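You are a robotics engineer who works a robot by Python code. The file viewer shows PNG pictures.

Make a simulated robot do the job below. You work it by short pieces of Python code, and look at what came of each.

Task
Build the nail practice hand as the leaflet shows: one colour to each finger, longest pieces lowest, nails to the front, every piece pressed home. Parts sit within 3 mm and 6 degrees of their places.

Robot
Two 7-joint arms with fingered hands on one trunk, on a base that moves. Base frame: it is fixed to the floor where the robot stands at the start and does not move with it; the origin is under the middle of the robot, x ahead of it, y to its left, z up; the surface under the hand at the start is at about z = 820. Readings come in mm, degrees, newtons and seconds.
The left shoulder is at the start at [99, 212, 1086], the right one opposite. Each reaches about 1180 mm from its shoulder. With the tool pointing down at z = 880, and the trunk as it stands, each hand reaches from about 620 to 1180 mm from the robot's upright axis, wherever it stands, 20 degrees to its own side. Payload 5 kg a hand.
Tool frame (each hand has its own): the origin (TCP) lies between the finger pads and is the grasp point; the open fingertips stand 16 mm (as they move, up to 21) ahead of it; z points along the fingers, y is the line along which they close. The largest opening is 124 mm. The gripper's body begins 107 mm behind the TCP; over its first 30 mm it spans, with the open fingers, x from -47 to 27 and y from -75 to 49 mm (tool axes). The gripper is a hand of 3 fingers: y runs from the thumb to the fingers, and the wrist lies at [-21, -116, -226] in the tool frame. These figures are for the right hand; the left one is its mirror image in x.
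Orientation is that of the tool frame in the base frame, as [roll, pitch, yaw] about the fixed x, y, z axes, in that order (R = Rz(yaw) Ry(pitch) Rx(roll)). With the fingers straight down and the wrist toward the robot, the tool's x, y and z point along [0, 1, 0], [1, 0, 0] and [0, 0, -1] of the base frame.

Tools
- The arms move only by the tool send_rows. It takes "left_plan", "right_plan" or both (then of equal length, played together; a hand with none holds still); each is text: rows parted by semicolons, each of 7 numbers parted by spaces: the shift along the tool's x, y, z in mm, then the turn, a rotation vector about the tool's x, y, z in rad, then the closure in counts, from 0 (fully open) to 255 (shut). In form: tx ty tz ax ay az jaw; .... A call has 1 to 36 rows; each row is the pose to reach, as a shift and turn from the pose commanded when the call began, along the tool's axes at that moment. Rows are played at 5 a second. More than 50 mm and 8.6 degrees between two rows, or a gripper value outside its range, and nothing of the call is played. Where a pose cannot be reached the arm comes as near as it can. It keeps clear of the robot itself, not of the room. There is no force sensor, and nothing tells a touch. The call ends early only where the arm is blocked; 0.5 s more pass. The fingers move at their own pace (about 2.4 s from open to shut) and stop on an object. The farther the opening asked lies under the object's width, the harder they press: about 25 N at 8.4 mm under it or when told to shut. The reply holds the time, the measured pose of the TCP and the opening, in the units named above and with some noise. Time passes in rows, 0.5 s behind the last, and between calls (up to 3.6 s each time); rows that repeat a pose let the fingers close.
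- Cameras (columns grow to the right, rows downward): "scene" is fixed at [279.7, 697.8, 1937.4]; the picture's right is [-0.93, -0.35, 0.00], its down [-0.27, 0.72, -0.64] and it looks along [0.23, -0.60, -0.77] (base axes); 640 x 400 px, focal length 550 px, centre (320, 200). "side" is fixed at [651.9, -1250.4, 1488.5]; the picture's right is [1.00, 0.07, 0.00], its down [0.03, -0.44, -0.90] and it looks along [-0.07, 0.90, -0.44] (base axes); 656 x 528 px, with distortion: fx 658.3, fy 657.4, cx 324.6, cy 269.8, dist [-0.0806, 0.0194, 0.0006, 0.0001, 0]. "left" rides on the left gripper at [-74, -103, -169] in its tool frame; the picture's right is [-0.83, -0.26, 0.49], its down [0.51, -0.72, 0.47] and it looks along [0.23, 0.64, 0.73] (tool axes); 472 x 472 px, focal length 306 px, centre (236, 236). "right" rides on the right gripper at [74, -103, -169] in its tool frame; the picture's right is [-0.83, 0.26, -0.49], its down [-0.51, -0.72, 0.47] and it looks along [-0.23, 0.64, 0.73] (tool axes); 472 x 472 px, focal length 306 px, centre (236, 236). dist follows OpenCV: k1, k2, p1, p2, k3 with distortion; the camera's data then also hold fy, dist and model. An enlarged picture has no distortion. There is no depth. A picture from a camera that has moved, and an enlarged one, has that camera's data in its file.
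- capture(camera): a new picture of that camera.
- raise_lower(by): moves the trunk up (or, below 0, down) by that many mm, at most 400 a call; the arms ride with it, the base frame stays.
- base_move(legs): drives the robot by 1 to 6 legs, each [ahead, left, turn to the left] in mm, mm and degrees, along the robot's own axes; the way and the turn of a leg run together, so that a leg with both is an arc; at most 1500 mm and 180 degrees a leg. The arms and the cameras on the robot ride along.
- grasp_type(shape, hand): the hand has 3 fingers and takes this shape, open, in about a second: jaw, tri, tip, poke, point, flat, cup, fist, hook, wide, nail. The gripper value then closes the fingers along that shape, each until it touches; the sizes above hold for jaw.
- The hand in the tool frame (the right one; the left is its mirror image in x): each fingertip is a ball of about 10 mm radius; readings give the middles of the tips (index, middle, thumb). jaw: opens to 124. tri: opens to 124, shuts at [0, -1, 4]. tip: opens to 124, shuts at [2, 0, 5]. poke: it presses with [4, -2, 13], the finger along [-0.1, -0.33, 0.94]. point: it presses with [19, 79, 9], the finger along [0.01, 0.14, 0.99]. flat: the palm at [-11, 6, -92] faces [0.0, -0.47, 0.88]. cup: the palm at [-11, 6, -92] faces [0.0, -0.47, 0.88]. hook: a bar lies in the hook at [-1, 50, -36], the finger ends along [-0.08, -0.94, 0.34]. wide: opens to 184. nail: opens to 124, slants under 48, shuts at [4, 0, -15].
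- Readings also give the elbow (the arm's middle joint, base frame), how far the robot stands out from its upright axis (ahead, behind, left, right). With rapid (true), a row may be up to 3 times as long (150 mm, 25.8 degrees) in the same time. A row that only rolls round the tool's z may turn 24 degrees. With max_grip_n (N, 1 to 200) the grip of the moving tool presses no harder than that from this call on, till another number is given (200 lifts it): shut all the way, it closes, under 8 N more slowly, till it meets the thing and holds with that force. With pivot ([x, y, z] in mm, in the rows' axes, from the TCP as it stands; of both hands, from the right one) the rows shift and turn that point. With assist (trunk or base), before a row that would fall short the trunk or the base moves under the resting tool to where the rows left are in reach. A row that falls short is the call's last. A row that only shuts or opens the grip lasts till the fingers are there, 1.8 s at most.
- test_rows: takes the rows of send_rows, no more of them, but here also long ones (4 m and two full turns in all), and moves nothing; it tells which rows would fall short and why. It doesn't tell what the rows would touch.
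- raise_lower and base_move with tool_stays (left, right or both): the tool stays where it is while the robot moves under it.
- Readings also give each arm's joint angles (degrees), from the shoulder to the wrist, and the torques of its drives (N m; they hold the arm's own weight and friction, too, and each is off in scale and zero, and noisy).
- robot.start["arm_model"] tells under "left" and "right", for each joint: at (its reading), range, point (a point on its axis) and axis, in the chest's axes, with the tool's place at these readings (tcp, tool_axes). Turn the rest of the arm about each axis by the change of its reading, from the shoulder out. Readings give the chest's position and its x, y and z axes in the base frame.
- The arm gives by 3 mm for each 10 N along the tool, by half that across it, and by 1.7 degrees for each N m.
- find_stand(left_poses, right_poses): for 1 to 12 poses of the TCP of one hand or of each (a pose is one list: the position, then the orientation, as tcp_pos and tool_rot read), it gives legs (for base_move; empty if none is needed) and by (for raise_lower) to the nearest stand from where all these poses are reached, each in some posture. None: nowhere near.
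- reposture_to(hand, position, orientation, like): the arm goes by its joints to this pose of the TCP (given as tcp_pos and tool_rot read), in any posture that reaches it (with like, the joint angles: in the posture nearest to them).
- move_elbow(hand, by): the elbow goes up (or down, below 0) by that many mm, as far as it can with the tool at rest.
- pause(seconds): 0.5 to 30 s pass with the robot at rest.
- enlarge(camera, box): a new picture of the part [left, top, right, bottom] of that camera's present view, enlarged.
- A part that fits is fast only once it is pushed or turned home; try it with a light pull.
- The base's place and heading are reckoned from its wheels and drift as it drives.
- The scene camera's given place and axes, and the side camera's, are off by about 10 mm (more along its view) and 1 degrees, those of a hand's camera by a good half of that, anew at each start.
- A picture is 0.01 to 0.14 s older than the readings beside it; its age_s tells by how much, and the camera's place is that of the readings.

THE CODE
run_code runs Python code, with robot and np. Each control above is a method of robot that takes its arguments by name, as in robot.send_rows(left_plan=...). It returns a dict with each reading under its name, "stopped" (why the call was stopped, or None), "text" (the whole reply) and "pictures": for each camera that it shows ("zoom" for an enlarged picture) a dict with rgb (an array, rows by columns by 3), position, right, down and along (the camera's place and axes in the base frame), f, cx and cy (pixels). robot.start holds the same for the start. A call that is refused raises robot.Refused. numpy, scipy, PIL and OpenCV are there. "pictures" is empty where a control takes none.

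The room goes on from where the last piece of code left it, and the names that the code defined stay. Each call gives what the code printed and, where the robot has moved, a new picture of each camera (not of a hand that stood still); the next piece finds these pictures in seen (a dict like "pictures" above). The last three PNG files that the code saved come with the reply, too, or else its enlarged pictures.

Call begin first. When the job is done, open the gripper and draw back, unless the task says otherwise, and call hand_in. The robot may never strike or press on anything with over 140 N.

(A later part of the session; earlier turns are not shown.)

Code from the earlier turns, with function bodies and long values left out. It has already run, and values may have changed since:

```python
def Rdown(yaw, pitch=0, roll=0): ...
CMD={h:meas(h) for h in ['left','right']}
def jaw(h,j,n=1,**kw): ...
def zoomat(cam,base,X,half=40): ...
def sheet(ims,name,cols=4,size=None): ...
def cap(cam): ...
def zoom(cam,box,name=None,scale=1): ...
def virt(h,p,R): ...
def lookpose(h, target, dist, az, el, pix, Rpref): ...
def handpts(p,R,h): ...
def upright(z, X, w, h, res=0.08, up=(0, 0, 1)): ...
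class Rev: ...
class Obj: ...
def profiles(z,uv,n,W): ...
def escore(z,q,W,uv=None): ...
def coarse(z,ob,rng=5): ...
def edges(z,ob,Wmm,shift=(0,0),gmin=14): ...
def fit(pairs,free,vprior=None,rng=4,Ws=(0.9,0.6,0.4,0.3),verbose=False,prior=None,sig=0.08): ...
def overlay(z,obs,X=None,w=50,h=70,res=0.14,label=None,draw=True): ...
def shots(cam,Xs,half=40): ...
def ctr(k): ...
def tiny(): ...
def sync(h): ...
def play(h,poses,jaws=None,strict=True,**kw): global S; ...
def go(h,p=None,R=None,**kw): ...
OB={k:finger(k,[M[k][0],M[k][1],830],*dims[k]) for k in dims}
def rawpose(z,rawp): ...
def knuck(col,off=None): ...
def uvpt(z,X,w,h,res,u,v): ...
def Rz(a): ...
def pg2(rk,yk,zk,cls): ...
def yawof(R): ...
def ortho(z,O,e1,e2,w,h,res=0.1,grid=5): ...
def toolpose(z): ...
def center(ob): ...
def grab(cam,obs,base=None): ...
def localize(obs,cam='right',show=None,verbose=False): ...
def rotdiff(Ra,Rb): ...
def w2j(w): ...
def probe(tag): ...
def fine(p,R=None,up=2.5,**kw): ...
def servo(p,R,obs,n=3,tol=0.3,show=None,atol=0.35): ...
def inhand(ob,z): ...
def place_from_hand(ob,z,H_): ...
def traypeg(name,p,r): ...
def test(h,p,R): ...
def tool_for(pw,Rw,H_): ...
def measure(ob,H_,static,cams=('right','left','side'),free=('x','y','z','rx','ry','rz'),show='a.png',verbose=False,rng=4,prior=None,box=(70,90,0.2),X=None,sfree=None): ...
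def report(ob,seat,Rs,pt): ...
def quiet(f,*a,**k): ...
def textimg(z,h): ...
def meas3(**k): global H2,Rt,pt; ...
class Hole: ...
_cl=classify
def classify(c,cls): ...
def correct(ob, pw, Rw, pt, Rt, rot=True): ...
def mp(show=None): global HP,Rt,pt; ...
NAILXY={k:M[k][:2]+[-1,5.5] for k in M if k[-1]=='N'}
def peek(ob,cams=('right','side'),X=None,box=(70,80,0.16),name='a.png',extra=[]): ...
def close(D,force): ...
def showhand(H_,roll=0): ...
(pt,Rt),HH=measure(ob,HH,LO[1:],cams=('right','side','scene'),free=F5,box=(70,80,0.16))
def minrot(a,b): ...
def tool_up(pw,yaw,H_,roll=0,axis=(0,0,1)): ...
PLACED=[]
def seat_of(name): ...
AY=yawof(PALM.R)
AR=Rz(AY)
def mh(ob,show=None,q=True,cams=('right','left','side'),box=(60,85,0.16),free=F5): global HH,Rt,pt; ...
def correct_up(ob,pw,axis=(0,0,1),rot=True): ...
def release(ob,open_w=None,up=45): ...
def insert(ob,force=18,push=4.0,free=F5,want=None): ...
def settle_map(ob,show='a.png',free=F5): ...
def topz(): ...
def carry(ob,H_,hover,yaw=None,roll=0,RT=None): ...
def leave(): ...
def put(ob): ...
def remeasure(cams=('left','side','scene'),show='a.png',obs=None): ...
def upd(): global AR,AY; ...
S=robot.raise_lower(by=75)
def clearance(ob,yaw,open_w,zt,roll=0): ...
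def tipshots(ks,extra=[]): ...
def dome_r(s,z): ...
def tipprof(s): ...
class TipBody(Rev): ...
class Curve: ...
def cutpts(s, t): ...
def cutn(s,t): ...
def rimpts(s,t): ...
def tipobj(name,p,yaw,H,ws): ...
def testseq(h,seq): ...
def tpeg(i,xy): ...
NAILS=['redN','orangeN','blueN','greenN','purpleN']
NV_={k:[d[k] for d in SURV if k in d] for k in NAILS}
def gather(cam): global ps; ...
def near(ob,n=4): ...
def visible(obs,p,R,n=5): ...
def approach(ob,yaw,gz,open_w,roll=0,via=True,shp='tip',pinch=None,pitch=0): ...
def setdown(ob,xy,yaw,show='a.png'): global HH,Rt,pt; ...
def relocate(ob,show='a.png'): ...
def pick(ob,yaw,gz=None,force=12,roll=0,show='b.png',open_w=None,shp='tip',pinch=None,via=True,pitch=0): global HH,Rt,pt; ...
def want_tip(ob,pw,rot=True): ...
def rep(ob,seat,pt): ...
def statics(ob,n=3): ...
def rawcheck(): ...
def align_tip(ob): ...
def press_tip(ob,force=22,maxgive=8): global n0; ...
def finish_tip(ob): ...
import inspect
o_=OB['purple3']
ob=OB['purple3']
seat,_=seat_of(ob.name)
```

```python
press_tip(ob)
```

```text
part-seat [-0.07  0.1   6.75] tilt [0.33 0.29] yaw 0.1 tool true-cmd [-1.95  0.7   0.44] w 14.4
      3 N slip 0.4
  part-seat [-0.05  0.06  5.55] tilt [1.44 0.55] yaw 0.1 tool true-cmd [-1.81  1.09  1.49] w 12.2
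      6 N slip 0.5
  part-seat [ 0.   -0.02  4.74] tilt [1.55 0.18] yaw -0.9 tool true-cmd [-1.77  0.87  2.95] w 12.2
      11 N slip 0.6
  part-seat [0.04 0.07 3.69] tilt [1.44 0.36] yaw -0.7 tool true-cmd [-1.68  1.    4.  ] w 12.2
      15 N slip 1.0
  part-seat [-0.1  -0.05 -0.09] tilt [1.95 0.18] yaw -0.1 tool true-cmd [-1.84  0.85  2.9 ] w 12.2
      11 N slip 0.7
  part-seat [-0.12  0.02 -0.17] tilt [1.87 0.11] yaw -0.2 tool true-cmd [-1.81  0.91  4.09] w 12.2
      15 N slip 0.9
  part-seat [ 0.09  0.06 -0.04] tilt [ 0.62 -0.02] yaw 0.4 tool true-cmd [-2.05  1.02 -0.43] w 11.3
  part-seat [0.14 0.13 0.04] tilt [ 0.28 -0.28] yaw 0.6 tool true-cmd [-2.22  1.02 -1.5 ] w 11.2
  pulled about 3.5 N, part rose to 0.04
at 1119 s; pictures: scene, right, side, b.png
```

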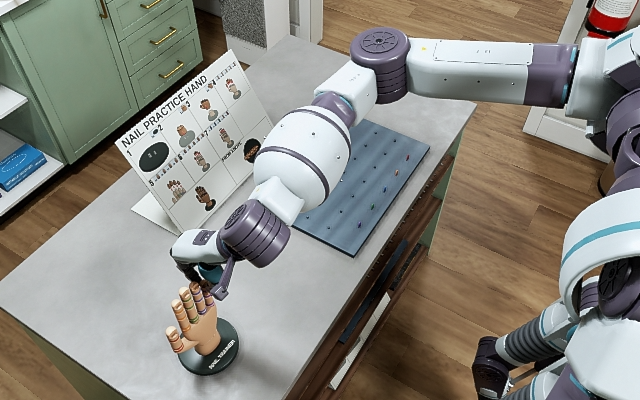

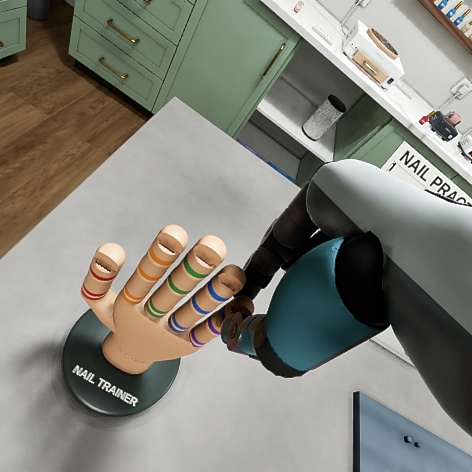

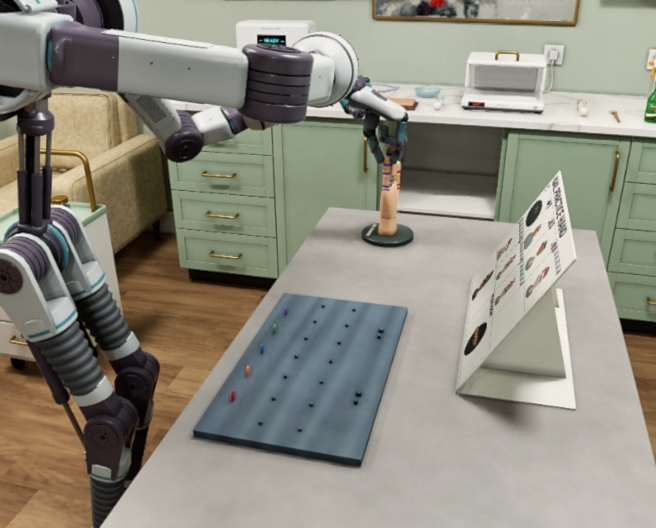

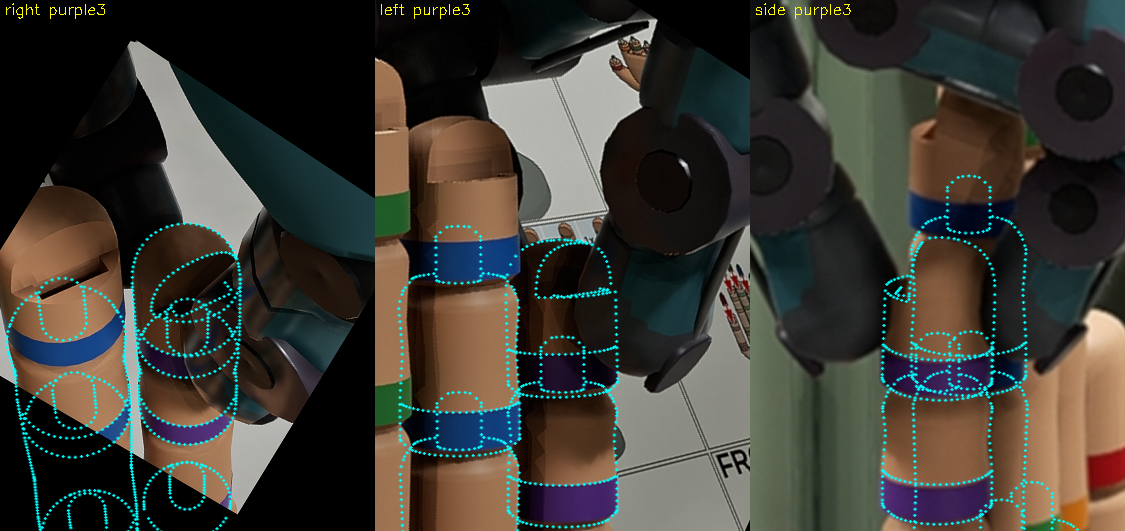

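```python
finish_tip(ob); leave(); remeasure(show='b.png'); upd()
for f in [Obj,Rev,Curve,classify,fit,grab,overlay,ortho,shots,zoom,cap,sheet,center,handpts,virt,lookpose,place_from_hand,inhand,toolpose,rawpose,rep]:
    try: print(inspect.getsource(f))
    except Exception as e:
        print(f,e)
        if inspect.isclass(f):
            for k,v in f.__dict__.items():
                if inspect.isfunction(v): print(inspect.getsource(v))
```

```text
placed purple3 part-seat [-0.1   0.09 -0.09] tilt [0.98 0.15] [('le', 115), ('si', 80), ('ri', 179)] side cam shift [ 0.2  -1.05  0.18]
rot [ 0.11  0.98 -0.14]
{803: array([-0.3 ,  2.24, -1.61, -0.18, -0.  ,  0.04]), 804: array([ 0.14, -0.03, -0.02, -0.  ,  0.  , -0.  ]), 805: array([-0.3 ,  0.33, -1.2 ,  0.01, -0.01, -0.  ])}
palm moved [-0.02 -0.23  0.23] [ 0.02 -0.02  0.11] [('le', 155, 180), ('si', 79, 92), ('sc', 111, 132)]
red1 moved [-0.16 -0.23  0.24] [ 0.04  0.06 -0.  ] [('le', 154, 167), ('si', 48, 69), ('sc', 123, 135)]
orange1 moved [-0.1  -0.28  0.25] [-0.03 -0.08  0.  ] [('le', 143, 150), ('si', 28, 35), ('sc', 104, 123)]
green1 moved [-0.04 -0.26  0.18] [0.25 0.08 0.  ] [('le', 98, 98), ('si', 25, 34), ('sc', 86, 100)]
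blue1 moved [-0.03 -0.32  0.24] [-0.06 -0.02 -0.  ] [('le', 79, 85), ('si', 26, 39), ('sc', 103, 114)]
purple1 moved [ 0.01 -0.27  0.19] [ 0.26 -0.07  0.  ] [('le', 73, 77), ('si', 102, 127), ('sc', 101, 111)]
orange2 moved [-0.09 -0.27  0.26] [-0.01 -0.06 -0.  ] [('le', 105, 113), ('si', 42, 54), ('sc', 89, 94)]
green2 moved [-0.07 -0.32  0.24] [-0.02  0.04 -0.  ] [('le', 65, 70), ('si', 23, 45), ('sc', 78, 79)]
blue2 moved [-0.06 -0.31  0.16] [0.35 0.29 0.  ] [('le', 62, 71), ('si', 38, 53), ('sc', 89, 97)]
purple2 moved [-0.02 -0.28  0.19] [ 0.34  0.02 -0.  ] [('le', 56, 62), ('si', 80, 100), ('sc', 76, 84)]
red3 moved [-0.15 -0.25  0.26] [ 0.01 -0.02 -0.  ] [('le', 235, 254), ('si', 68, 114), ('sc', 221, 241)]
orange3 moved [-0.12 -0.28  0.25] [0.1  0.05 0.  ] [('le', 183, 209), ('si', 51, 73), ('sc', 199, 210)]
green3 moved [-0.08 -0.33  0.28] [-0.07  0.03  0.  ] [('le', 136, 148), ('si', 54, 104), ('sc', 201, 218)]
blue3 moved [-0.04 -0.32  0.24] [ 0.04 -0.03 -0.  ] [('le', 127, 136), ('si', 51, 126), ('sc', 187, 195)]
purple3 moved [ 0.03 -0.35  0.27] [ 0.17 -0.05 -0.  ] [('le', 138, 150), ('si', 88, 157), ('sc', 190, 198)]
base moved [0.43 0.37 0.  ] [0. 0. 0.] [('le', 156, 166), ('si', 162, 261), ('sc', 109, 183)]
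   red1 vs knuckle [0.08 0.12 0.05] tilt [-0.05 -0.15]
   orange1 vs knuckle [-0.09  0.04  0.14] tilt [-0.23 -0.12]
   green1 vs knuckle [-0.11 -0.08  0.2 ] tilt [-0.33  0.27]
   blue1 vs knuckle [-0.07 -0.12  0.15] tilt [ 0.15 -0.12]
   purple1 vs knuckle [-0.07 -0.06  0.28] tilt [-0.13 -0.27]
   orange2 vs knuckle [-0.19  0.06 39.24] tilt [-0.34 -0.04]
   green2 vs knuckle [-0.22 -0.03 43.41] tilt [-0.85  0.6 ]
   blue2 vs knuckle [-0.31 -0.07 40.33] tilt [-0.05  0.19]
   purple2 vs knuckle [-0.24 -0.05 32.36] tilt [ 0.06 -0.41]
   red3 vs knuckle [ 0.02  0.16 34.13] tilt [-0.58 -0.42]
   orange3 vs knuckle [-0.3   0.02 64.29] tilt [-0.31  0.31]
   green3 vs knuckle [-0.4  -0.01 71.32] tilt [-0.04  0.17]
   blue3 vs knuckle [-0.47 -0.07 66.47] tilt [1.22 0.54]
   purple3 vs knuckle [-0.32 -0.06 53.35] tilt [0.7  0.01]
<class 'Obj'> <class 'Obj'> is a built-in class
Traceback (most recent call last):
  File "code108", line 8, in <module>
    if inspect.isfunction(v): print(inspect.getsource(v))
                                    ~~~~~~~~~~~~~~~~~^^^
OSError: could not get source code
at 1131 s; pictures: scene, right, side, a.png, b.png
```

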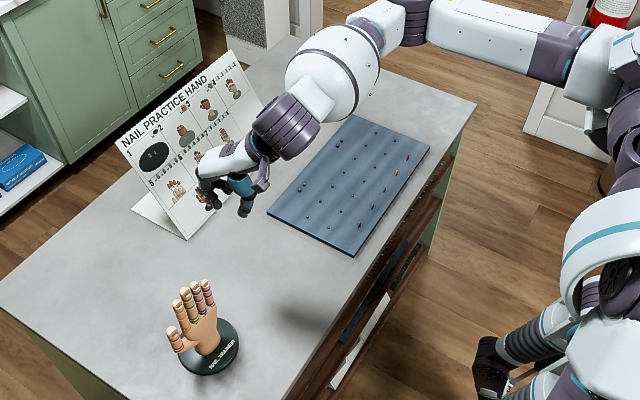

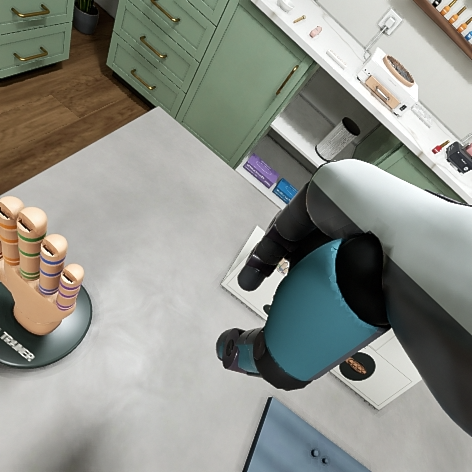

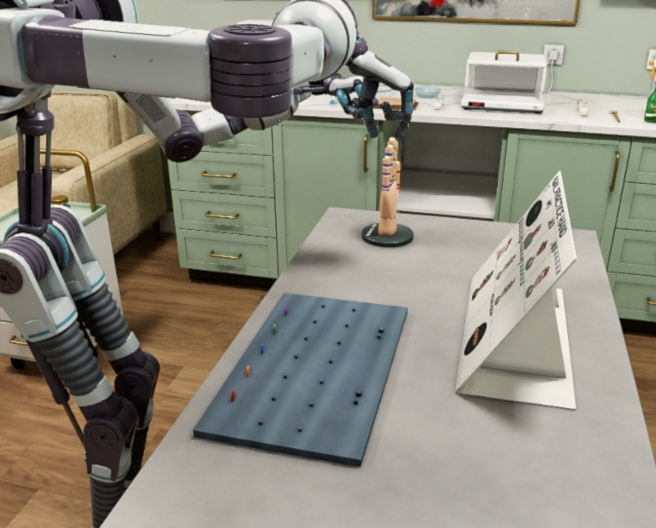

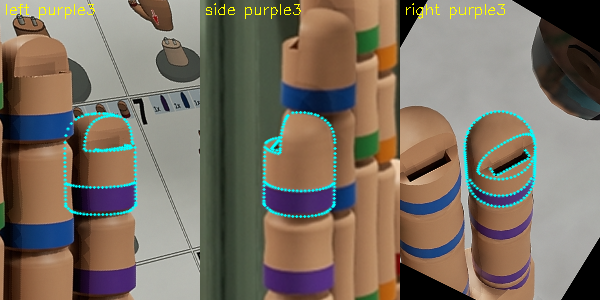

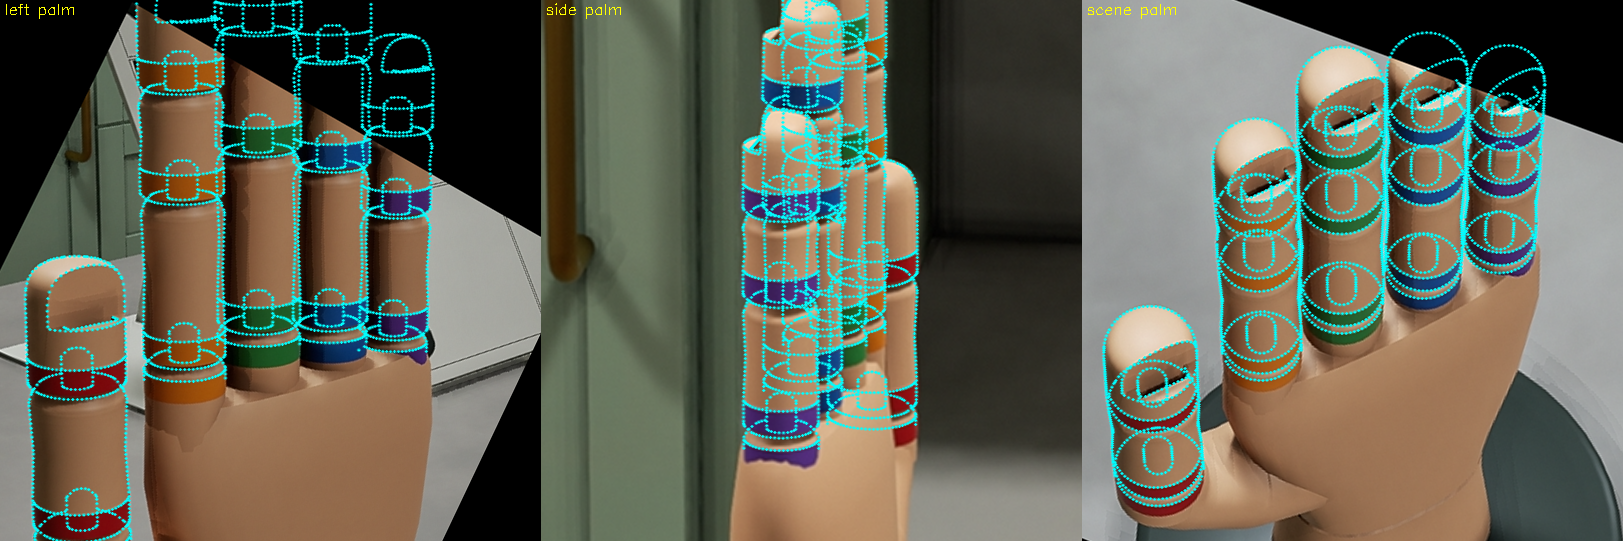

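```python
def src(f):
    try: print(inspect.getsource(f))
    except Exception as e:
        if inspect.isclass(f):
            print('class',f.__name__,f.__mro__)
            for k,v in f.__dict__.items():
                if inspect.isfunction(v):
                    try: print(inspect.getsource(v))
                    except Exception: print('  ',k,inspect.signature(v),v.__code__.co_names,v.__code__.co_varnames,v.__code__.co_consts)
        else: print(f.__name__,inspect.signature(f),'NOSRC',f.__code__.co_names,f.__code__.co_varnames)
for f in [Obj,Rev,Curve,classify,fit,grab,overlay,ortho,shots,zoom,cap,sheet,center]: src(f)
```

```text
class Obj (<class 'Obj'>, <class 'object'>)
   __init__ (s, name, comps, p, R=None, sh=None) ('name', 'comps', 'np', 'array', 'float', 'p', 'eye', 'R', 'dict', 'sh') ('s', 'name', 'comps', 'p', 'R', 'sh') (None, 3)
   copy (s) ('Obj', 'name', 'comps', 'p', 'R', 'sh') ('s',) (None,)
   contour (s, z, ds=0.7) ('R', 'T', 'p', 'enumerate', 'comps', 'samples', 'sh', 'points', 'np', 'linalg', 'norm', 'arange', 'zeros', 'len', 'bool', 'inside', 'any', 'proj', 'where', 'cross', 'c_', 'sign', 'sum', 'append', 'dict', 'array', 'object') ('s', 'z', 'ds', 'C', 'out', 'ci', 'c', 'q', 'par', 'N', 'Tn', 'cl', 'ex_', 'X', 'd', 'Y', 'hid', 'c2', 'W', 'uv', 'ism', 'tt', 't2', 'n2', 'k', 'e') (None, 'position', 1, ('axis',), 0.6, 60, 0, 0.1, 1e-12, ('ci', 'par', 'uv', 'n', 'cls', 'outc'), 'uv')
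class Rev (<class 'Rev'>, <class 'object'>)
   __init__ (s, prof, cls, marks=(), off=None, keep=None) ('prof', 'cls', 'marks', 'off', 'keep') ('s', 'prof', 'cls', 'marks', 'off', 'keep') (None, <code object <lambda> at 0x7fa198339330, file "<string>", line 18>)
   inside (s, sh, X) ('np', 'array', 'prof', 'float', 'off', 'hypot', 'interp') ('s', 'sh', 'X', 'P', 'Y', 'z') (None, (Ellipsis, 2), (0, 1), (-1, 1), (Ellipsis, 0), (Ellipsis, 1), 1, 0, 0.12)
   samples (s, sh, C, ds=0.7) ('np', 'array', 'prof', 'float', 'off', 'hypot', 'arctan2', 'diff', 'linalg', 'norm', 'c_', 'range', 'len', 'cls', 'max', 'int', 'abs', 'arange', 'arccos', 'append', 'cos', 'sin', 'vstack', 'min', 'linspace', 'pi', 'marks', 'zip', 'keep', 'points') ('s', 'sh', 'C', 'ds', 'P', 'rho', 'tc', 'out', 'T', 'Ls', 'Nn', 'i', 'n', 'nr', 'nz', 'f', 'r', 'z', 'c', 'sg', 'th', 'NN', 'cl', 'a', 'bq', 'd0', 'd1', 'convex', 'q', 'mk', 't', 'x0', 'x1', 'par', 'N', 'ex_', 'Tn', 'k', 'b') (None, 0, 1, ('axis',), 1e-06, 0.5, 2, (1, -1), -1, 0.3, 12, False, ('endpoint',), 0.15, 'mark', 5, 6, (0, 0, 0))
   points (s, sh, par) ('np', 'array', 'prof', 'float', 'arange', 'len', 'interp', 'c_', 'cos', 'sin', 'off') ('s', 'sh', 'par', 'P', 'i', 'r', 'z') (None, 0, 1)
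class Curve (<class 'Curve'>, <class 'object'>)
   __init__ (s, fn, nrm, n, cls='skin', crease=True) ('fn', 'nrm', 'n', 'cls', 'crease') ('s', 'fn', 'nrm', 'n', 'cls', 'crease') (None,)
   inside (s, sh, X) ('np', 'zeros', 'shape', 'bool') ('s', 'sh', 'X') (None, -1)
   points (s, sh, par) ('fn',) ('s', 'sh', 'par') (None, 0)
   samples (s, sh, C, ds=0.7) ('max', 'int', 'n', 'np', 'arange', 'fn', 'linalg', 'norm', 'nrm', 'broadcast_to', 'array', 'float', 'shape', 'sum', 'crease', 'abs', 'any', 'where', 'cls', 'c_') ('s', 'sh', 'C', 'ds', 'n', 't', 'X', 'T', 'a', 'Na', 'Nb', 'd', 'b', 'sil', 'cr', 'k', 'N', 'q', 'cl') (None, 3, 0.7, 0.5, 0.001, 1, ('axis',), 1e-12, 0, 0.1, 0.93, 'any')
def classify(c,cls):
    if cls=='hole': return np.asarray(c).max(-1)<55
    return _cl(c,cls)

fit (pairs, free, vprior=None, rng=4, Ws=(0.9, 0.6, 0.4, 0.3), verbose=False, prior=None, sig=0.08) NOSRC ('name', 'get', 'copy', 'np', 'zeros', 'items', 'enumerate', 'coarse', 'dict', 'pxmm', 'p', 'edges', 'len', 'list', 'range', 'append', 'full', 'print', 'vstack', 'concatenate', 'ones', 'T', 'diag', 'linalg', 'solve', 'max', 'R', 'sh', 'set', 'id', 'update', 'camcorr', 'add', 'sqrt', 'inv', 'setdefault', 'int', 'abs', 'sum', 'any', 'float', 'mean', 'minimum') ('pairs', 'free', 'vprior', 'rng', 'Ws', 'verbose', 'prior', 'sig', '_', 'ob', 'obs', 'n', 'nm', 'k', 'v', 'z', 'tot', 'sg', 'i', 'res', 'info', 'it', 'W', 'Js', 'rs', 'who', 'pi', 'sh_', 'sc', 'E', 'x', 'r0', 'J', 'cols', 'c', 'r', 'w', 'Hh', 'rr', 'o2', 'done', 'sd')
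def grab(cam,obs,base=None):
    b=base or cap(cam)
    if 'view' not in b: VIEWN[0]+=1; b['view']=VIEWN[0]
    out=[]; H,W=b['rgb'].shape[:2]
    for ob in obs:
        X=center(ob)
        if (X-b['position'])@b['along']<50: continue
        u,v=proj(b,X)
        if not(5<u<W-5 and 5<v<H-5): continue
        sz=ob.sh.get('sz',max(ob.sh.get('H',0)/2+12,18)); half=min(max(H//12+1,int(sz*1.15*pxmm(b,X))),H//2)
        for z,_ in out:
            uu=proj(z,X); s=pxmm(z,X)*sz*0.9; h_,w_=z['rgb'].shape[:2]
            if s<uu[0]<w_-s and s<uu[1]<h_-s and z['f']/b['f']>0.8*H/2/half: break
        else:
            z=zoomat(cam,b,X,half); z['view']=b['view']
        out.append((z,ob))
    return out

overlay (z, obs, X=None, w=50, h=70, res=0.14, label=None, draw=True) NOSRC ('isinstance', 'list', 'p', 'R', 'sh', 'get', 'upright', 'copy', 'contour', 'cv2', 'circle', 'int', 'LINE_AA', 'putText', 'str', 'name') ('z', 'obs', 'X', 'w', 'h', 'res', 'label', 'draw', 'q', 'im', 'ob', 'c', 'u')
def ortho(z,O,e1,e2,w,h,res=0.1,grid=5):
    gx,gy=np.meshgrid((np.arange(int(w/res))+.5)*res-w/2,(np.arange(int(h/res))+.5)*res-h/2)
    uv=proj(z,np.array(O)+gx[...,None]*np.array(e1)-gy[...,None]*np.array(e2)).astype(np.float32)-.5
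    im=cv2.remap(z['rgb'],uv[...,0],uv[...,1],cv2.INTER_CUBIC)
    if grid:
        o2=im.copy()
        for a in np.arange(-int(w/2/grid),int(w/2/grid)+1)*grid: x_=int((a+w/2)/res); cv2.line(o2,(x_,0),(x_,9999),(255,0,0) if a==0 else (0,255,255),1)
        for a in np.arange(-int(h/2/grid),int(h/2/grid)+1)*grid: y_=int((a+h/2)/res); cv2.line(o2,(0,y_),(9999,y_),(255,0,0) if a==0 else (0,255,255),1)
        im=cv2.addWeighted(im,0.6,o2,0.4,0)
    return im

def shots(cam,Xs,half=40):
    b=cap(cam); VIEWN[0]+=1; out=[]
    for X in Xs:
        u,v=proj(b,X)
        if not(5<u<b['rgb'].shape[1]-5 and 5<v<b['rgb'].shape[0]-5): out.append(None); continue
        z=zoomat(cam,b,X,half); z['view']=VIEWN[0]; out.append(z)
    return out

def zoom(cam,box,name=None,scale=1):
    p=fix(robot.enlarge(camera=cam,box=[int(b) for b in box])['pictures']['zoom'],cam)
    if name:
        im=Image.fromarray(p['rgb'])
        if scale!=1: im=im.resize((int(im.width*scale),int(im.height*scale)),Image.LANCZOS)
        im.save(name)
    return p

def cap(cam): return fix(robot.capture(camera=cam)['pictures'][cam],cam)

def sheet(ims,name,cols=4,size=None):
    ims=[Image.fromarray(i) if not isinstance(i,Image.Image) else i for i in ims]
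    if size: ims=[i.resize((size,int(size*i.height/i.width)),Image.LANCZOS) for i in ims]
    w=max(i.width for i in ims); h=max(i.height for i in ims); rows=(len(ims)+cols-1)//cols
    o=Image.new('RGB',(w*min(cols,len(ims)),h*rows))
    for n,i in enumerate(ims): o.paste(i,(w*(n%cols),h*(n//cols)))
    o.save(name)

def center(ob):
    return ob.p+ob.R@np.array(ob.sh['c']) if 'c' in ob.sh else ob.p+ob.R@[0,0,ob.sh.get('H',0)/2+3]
at 1131 s; pictures: none, as the robot has not moved
```

```python
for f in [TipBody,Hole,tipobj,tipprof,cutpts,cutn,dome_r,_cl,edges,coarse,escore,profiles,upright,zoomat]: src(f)
for k in NAILS:
    X=np.r_[NAILXY[k],843]
    print(k,[(z['cam'][:2],int(np.linalg.norm(z['position']-X)),int(np.degrees(np.arctan2(*(z['position']-X)[1::-1]))),int(np.degrees(np.arcsin((z['position']-X)[2]/np.linalg.norm(z['position']-X))))) for z in NV_[k]])
ims=[]
for k in ('redN','greenN'):
    X=np.r_[NAILXY[k],843]
    for z in NV_[k][:10]: ims.append(overlay(z,[],X,30,36,0.1,label=k))
sheet(ims,'a.png',5)
```

```text
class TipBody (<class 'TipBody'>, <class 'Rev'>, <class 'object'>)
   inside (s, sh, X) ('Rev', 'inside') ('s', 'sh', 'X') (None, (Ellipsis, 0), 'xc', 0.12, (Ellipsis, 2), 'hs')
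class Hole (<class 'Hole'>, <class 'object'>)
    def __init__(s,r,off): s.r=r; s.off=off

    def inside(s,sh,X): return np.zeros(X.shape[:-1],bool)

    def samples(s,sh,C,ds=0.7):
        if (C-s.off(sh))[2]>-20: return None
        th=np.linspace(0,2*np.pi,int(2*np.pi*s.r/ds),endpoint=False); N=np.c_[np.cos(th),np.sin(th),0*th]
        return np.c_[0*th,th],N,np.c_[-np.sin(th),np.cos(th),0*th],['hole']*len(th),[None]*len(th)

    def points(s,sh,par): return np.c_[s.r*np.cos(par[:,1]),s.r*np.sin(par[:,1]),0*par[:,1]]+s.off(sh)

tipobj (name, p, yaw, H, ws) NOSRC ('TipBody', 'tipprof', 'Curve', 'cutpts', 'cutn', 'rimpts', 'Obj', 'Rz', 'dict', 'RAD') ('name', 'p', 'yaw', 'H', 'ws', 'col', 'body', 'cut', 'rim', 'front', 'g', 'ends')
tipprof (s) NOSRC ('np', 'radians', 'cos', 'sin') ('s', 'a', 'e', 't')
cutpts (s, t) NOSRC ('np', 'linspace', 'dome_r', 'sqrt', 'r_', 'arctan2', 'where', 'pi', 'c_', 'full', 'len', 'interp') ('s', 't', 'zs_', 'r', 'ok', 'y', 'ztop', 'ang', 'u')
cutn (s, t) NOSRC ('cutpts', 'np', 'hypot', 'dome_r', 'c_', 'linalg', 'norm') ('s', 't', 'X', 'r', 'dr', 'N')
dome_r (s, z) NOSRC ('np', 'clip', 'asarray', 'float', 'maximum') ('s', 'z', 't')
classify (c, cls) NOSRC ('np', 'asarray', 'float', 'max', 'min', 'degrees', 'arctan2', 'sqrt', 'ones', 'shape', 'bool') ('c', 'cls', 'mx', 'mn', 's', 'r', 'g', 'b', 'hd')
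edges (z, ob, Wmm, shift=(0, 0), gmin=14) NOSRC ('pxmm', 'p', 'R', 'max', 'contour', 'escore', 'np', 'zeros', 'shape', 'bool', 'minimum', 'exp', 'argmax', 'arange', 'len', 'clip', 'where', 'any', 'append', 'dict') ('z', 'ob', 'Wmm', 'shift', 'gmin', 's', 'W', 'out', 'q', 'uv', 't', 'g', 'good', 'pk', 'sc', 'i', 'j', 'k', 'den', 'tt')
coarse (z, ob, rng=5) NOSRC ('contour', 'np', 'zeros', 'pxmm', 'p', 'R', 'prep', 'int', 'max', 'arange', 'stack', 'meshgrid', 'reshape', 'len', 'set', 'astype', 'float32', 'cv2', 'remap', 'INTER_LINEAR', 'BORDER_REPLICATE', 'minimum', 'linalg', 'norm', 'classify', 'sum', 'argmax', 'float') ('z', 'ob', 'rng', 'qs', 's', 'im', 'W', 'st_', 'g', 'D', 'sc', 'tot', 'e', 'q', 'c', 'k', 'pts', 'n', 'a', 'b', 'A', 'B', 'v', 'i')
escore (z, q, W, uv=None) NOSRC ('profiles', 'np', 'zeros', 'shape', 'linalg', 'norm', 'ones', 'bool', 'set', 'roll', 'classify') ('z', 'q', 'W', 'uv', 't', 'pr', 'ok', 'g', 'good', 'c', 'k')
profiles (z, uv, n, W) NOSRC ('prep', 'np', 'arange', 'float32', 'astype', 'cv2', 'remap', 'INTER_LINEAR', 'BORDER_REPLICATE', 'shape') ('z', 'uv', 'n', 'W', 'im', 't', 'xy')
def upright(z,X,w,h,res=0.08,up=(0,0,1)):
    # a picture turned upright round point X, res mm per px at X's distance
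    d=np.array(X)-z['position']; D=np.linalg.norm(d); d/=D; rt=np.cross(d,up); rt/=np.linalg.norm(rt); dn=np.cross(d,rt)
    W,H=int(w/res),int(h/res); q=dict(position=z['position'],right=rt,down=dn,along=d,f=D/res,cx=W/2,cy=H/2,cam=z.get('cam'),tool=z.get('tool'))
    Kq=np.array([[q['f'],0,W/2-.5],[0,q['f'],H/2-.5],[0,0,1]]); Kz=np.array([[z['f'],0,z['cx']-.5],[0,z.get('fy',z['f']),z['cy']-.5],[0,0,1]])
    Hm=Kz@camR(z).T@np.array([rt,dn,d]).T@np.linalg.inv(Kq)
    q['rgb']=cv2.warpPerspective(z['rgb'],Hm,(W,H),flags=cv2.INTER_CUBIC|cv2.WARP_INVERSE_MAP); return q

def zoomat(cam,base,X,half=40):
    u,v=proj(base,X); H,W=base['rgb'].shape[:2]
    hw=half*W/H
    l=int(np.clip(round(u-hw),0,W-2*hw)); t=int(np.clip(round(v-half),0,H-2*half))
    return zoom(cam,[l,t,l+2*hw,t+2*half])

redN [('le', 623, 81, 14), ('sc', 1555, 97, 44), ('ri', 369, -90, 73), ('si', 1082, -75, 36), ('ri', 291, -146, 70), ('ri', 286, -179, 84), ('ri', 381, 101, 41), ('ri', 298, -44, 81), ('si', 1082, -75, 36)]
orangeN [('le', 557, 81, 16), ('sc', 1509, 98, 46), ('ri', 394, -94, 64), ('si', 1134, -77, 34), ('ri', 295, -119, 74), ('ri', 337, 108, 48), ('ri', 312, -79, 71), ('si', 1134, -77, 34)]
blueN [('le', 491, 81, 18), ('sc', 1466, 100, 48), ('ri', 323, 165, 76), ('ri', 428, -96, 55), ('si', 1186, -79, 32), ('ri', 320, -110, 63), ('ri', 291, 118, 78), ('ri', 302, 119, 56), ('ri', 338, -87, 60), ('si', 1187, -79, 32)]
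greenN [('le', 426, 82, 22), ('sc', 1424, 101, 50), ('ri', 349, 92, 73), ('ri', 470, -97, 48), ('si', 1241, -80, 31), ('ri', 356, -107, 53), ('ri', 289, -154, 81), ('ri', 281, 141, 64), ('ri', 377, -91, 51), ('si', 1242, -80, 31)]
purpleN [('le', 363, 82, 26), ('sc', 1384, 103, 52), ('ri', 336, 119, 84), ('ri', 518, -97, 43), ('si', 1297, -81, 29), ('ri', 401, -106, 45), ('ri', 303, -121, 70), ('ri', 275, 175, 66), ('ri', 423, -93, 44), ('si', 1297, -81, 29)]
at 1131 s; pictures: a.png
```

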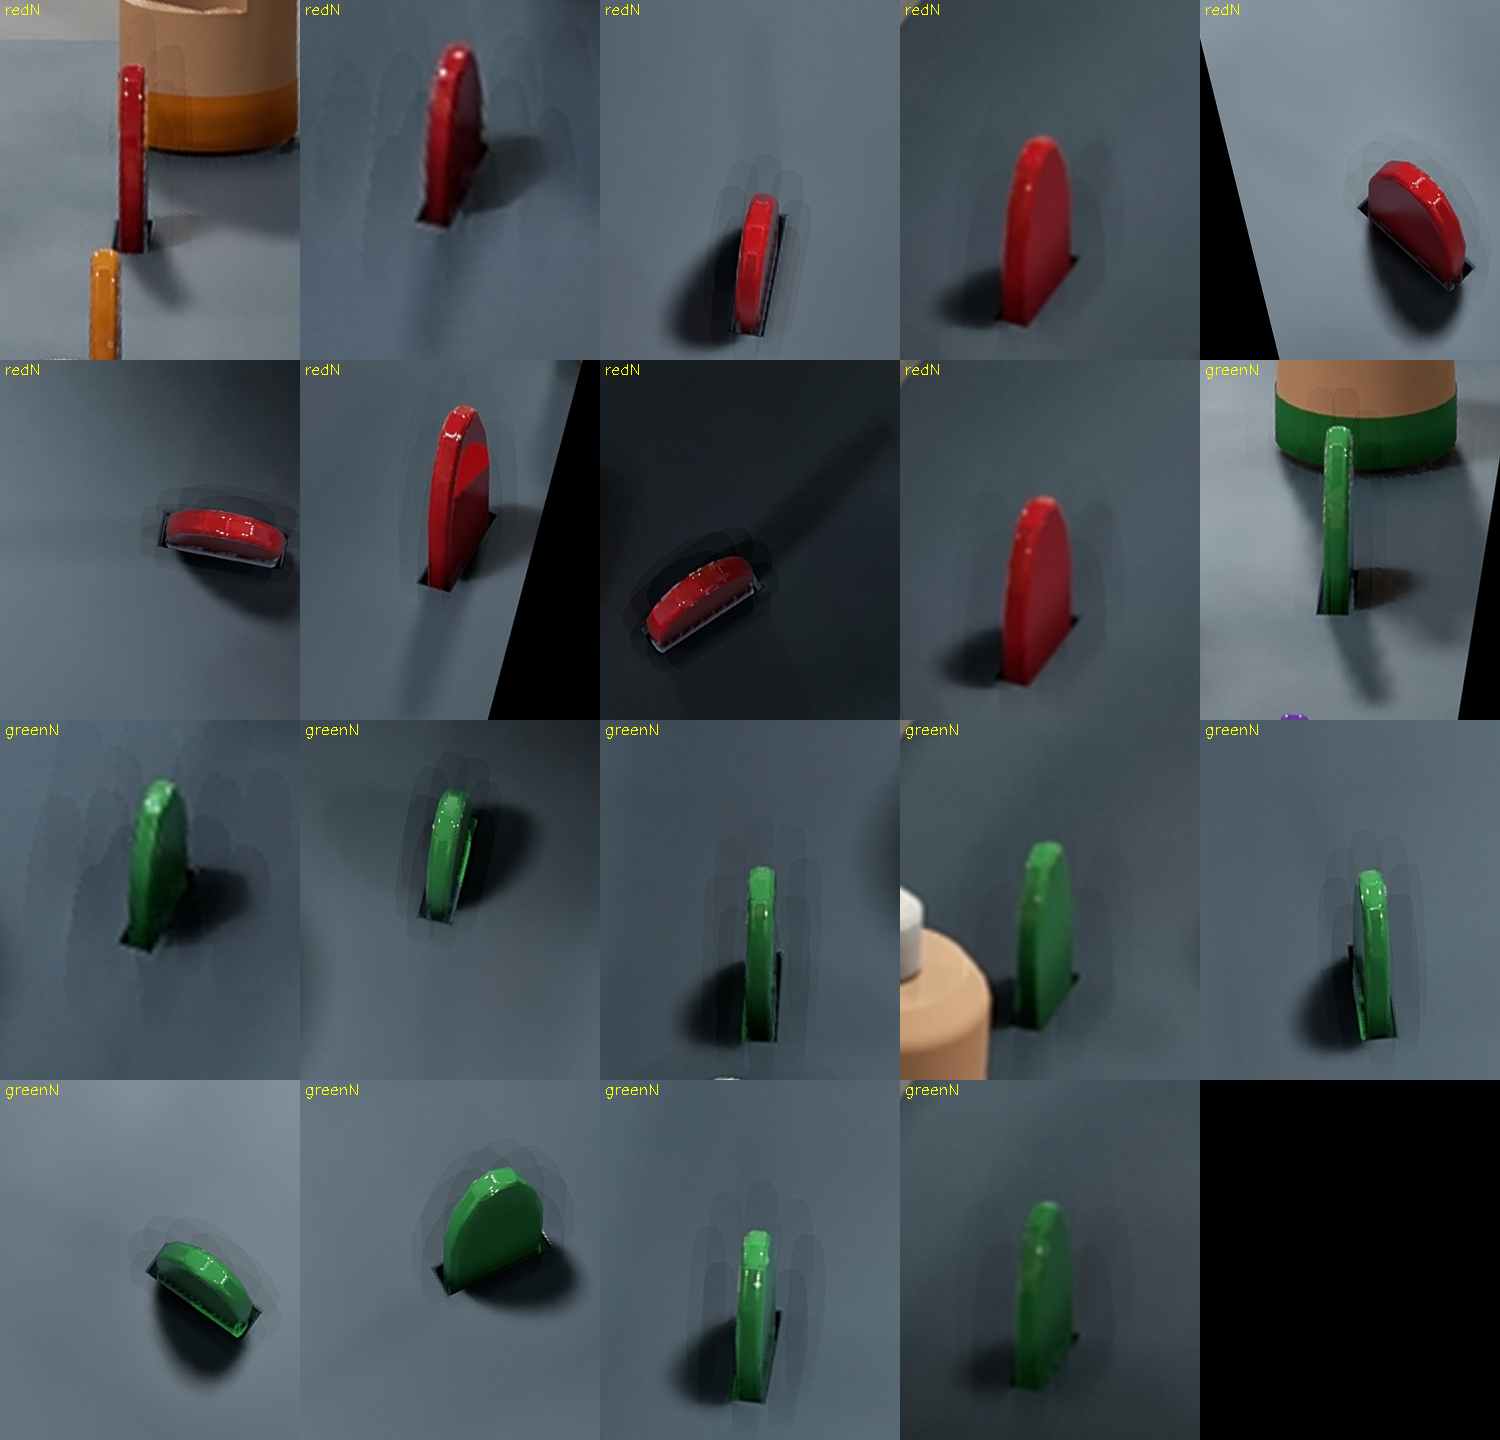

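```python
from scipy.spatial import ConvexHull
class Plate:
    def __init__(s,cls): s.cls=cls
    def verts(s,sh):
        W,T,H,a,pw,r=[sh[k] for k in('W','T','H','a','pw','r')]; cb=sh.get('cb',0.0)
        th=np.linspace(0,np.pi,25); V=[]
        for ph in np.radians([0,30,60,90]):
            ins=r*(1-np.cos(ph)); x=T/2-r+r*np.sin(ph)
            y=(W/2-ins)*np.sign(np.cos(th))*np.abs(np.cos(th))**(2/pw); z=H-a+(a-ins)*np.abs(np.sin(th))**(2/pw)
            y=np.r_[y,-(W/2-ins),-(W/2-ins-cb),W/2-ins-cb,W/2-ins]; z=np.r_[z,ins+cb,ins,ins,ins+cb]
            for sg in(1,-1): V.append(np.c_[np.full(len(y),sg*x),y,z])
        return np.vstack(V)
    def inside(s,sh,X): return np.zeros(X.shape[:-1],bool)
    def points(s,sh,par):
        V=s.verts(sh); i=par[:,0].astype(int); j=par[:,1].astype(int); f=par[:,2:3]; return V[i]*(1-f)+V[j]*f
    def samples(s,sh,C,ds=0.7):
        ds=min(ds,0.5); V=s.verts(sh); c=V.mean(0); d=c-C; d/=np.linalg.norm(d); e1=np.cross(d,[0.3,0.1,1]); e1/=np.linalg.norm(e1); e2=np.cross(d,e1)
        Y=V-C; uv=np.c_[Y@e1,Y@e2]/(Y@d)[:,None]*np.linalg.norm(c-C); h=ConvexHull(uv).vertices; h2=np.roll(h,-1)
        Ls=np.linalg.norm(uv[h2]-uv[h],axis=1); cum=np.r_[0,np.cumsum(Ls)]; t=np.arange(ds/2,cum[-1],ds); k=np.searchsorted(cum,t)-1
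        par=np.c_[h[k],h2[k],(t-cum[k])/Ls[k]]; T2=(uv[h2]-uv[h])[k]/Ls[k][:,None]; Tn=T2[:,:1]*e1+T2[:,1:]*e2
        X=s.points(sh,par); N=np.cross(Tn,d); N*=np.sign(((X-c)*N).sum(1))[:,None]
        ok=X[:,2]>sh.get('zmin',-9)
        if not ok.any(): return None
        return par[ok],N[ok],Tn[ok],[s.cls]*int(ok.sum()),[None]*int(ok.sum())
TY=-10.75
for k in NAILS:
    tp=OB[k[:-1]+'3']; H=tp.sh['H']-16+10.5
    OB[k]=Obj(k,[Plate(k[:-1])],np.r_[NAILXY[k],830.15],Rz(TY),dict(W=tp.sh['ws']-0.8,T=2.4,H=H,a=9,pw=2,r=0.6,zmin=5.8,sz=16))
    o_=OB[k]; ps=[(z,o_) for z in NV_[k]]
    res=fit(ps,{k:['x','y']},{},rng=3)
    res=fit(ps,{k:['x','y','rx','ry','rz','W','T','H','a','pw']},{},rng=1.5)
    print(k,o_.p,rotdiff(o_.R,Rz(TY)),{a:round(float(b),2) for a,b in o_.sh.items()},[(res['info'][i]['n'],res['info'][i]['nall']) for i in range(len(ps))])
ims=[]
for k in ('redN','greenN'):
    for z in NV_[k][:10]: ims.append(overlay(z,[OB[k]],center(OB[k]),24,28,0.08,label=k))
sheet(ims,'a.png',5)
```

```text
redN [ 436.59 -423.2   830.15] [0.06 0.15 0.51] {'W': 11.94, 'T': 2.37, 'H': 22.8, 'a': 13.53, 'pw': 2.0, 'r': 0.6, 'zmin': 5.8, 'sz': 16.0} [(47, 69), (45, 49), (27, 31), (60, 62), (33, 33), (28, 28), (49, 51), (30, 31), (59, 62)]
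orangeN [ 449.51 -354.3   830.15] [ 0.93  0.1  -0.01] {'W': 10.12, 'T': 2.42, 'H': 22.71, 'a': 12.03, 'pw': 1.89, 'r': 0.6, 'zmin': 5.8, 'sz': 16.0} [(34, 36), (29, 31), (29, 32), (46, 47), (17, 17), (31, 32), (26, 27), (52, 55)]
blueN [ 462.53 -286.12  830.15] [-0.2  -0.1  -0.34] {'W': 9.85, 'T': 2.39, 'H': 22.8, 'a': 11.75, 'pw': 1.88, 'r': 0.6, 'zmin': 5.8, 'sz': 16.0} [(0, 0), (35, 43), (30, 30), (26, 35), (53, 59), (29, 31), (28, 28), (43, 48), (28, 30), (60, 61)]
greenN [ 475.46 -217.55  830.15] [-0.3   0.1  -0.35] {'W': 10.76, 'T': 2.35, 'H': 22.67, 'a': 16.76, 'pw': 2.25, 'r': 0.6, 'zmin': 5.8, 'sz': 16.0} [(21, 29), (40, 48), (27, 27), (29, 46), (55, 62), (32, 36), (21, 23), (37, 44), (31, 36), (55, 58)]
purpleN [ 488.35 -148.97  830.15] [-0.18  0.2   0.31] {'W': 9.28, 'T': 2.41, 'H': 22.52, 'a': 13.4, 'pw': 2.03, 'r': 0.6, 'zmin': 5.8, 'sz': 16.0} [(37, 44), (37, 40), (21, 21), (38, 53), (54, 60), (25, 36), (24, 27), (32, 33), (27, 52), (51, 58)]
at 1131 s; pictures: a.png
```

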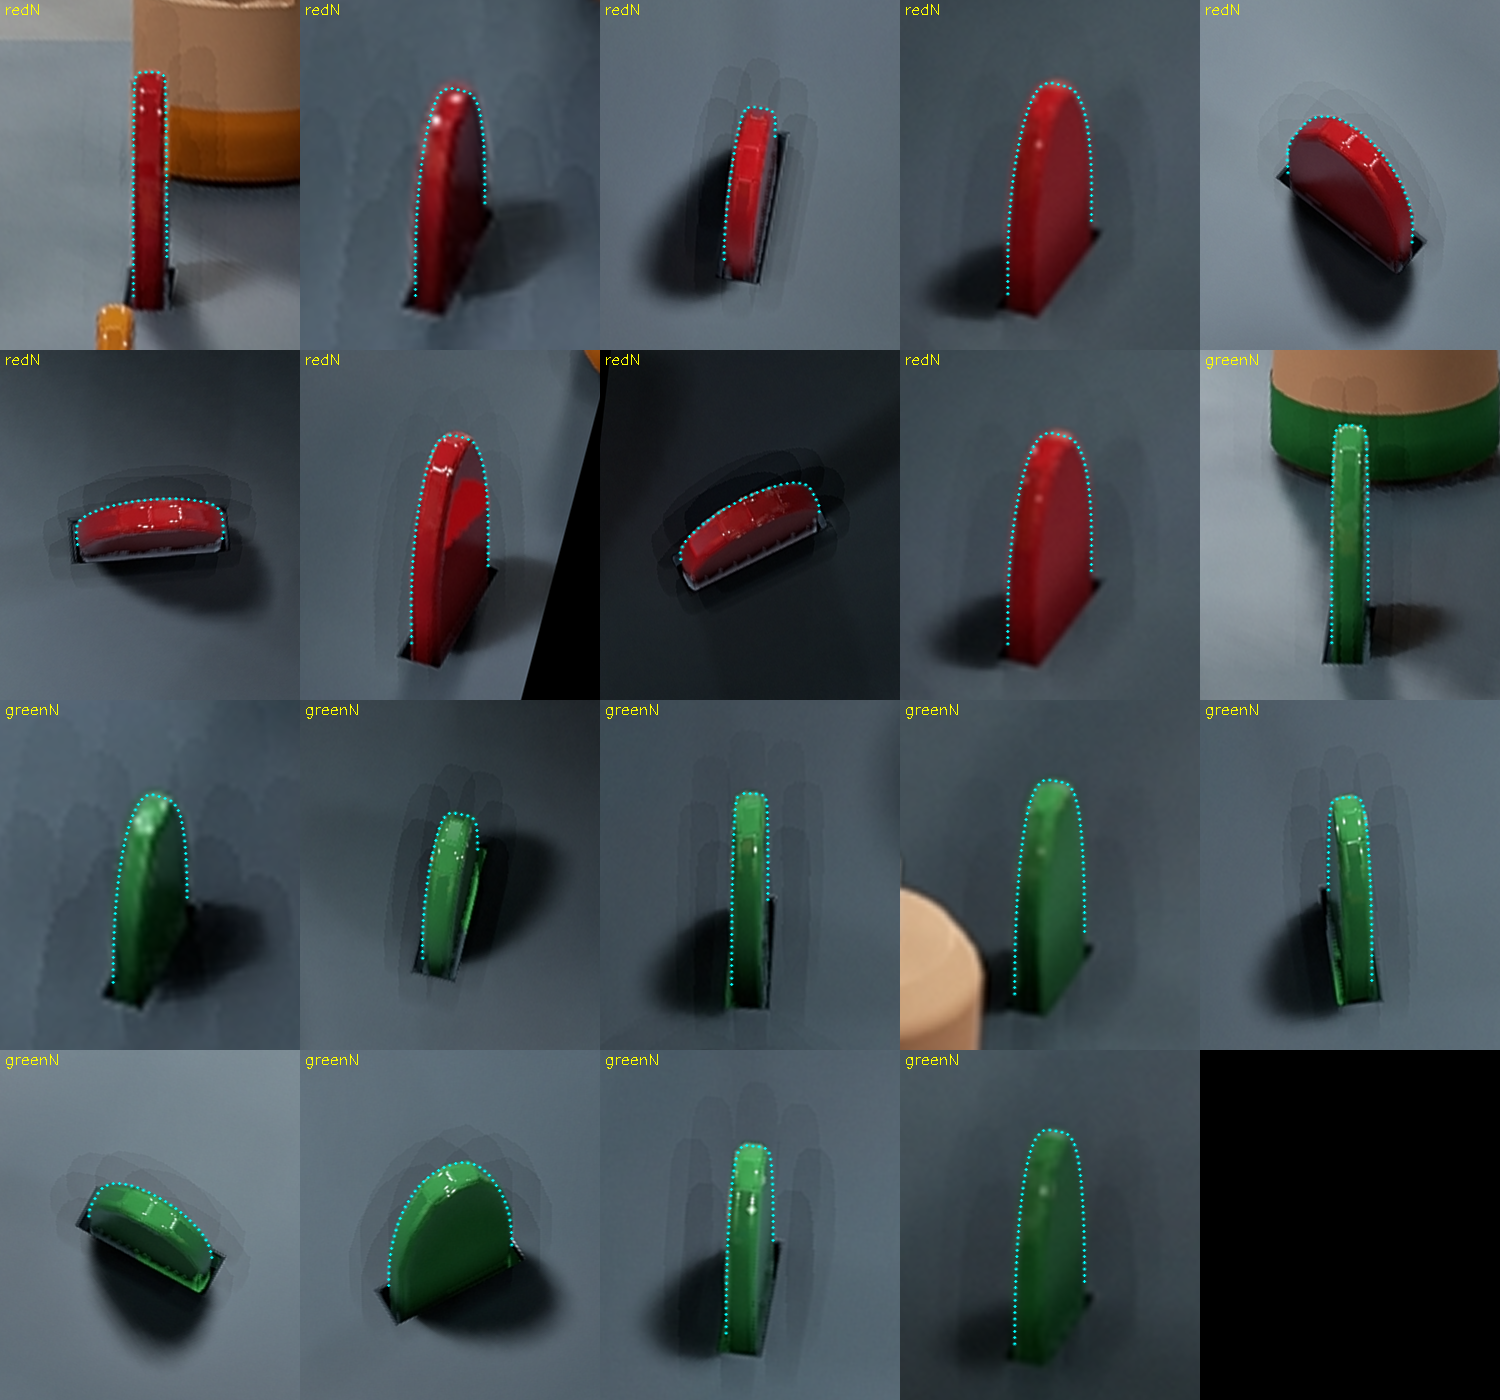

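```python
go('right',[690,200,1130],Rdown(0),hold=3)
for w in (20,14,10,6,3):
    jaw('right',w2j(w),4); print(w,S['right_grip_width'],S['right_fingertips'])
jaw('right',255,5,max_grip_n=6); print(S['right_grip_width'],S['right_fingertips'])
p,R=CMD['right']; ims=[]
for cam in('side','left','right'):
    z=shots(cam,[p+R@[0,0,-5]],{'side':45,'left':45,'right':70}[cam])[0]
    if z is None: continue
    if cam=='side': ims.append(ortho(z,p,R[:,1],-R[:,2],70,70,0.1))
    else: ims.append(overlay(z,[],p,70,70,0.1))
sheet(ims,'a.png')
```

```text
20 18.3 [[1.8, 18.3, 5.0], [-13.0, -3.9, -57.2], [0.1, -21.0, 4.1]]
14 16.4 [[3.6, 17.3, 5.1], [-12.4, -4.2, -55.8], [0.2, -18.6, 3.1]]
10 8.4 [[3.2, 15.4, 6.0], [-12.3, -3.4, -57.5], [-0.6, -16.4, 4.0]]
6 4.1 [[2.5, 13.3, 6.2], [-12.3, -3.4, -57.5], [0.0, -14.4, 3.1]]
3 2.4 [[1.9, 12.1, 6.0], [-12.3, -3.4, -57.5], [-0.1, -13.0, 3.9]]
0.0 [[2.7, 7.2, 6.0], [-12.5, -3.5, -61.8], [-0.2, -8.0, 3.6]]
at 1140 s; pictures: scene, right, side
```

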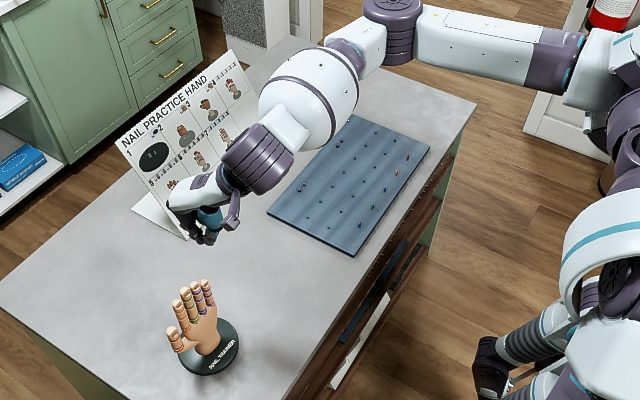

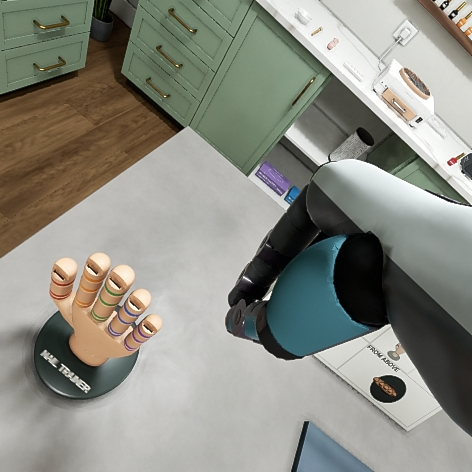

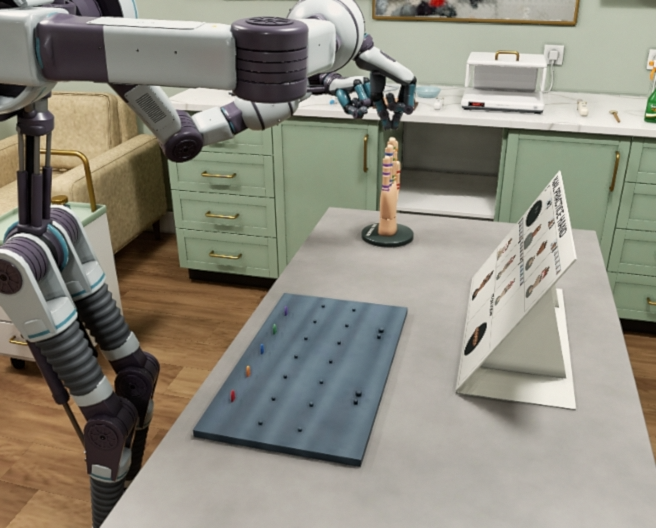

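```python
import os; print(os.getcwd(),[i.shape for i in ims]); sheet(ims,'b.png')
```

```text
/workdir/runs/start0 [(700, 700, 3), (700, 700, 3), (700, 700, 3)]
at 1140 s; pictures: none, as the robot has not moved
```

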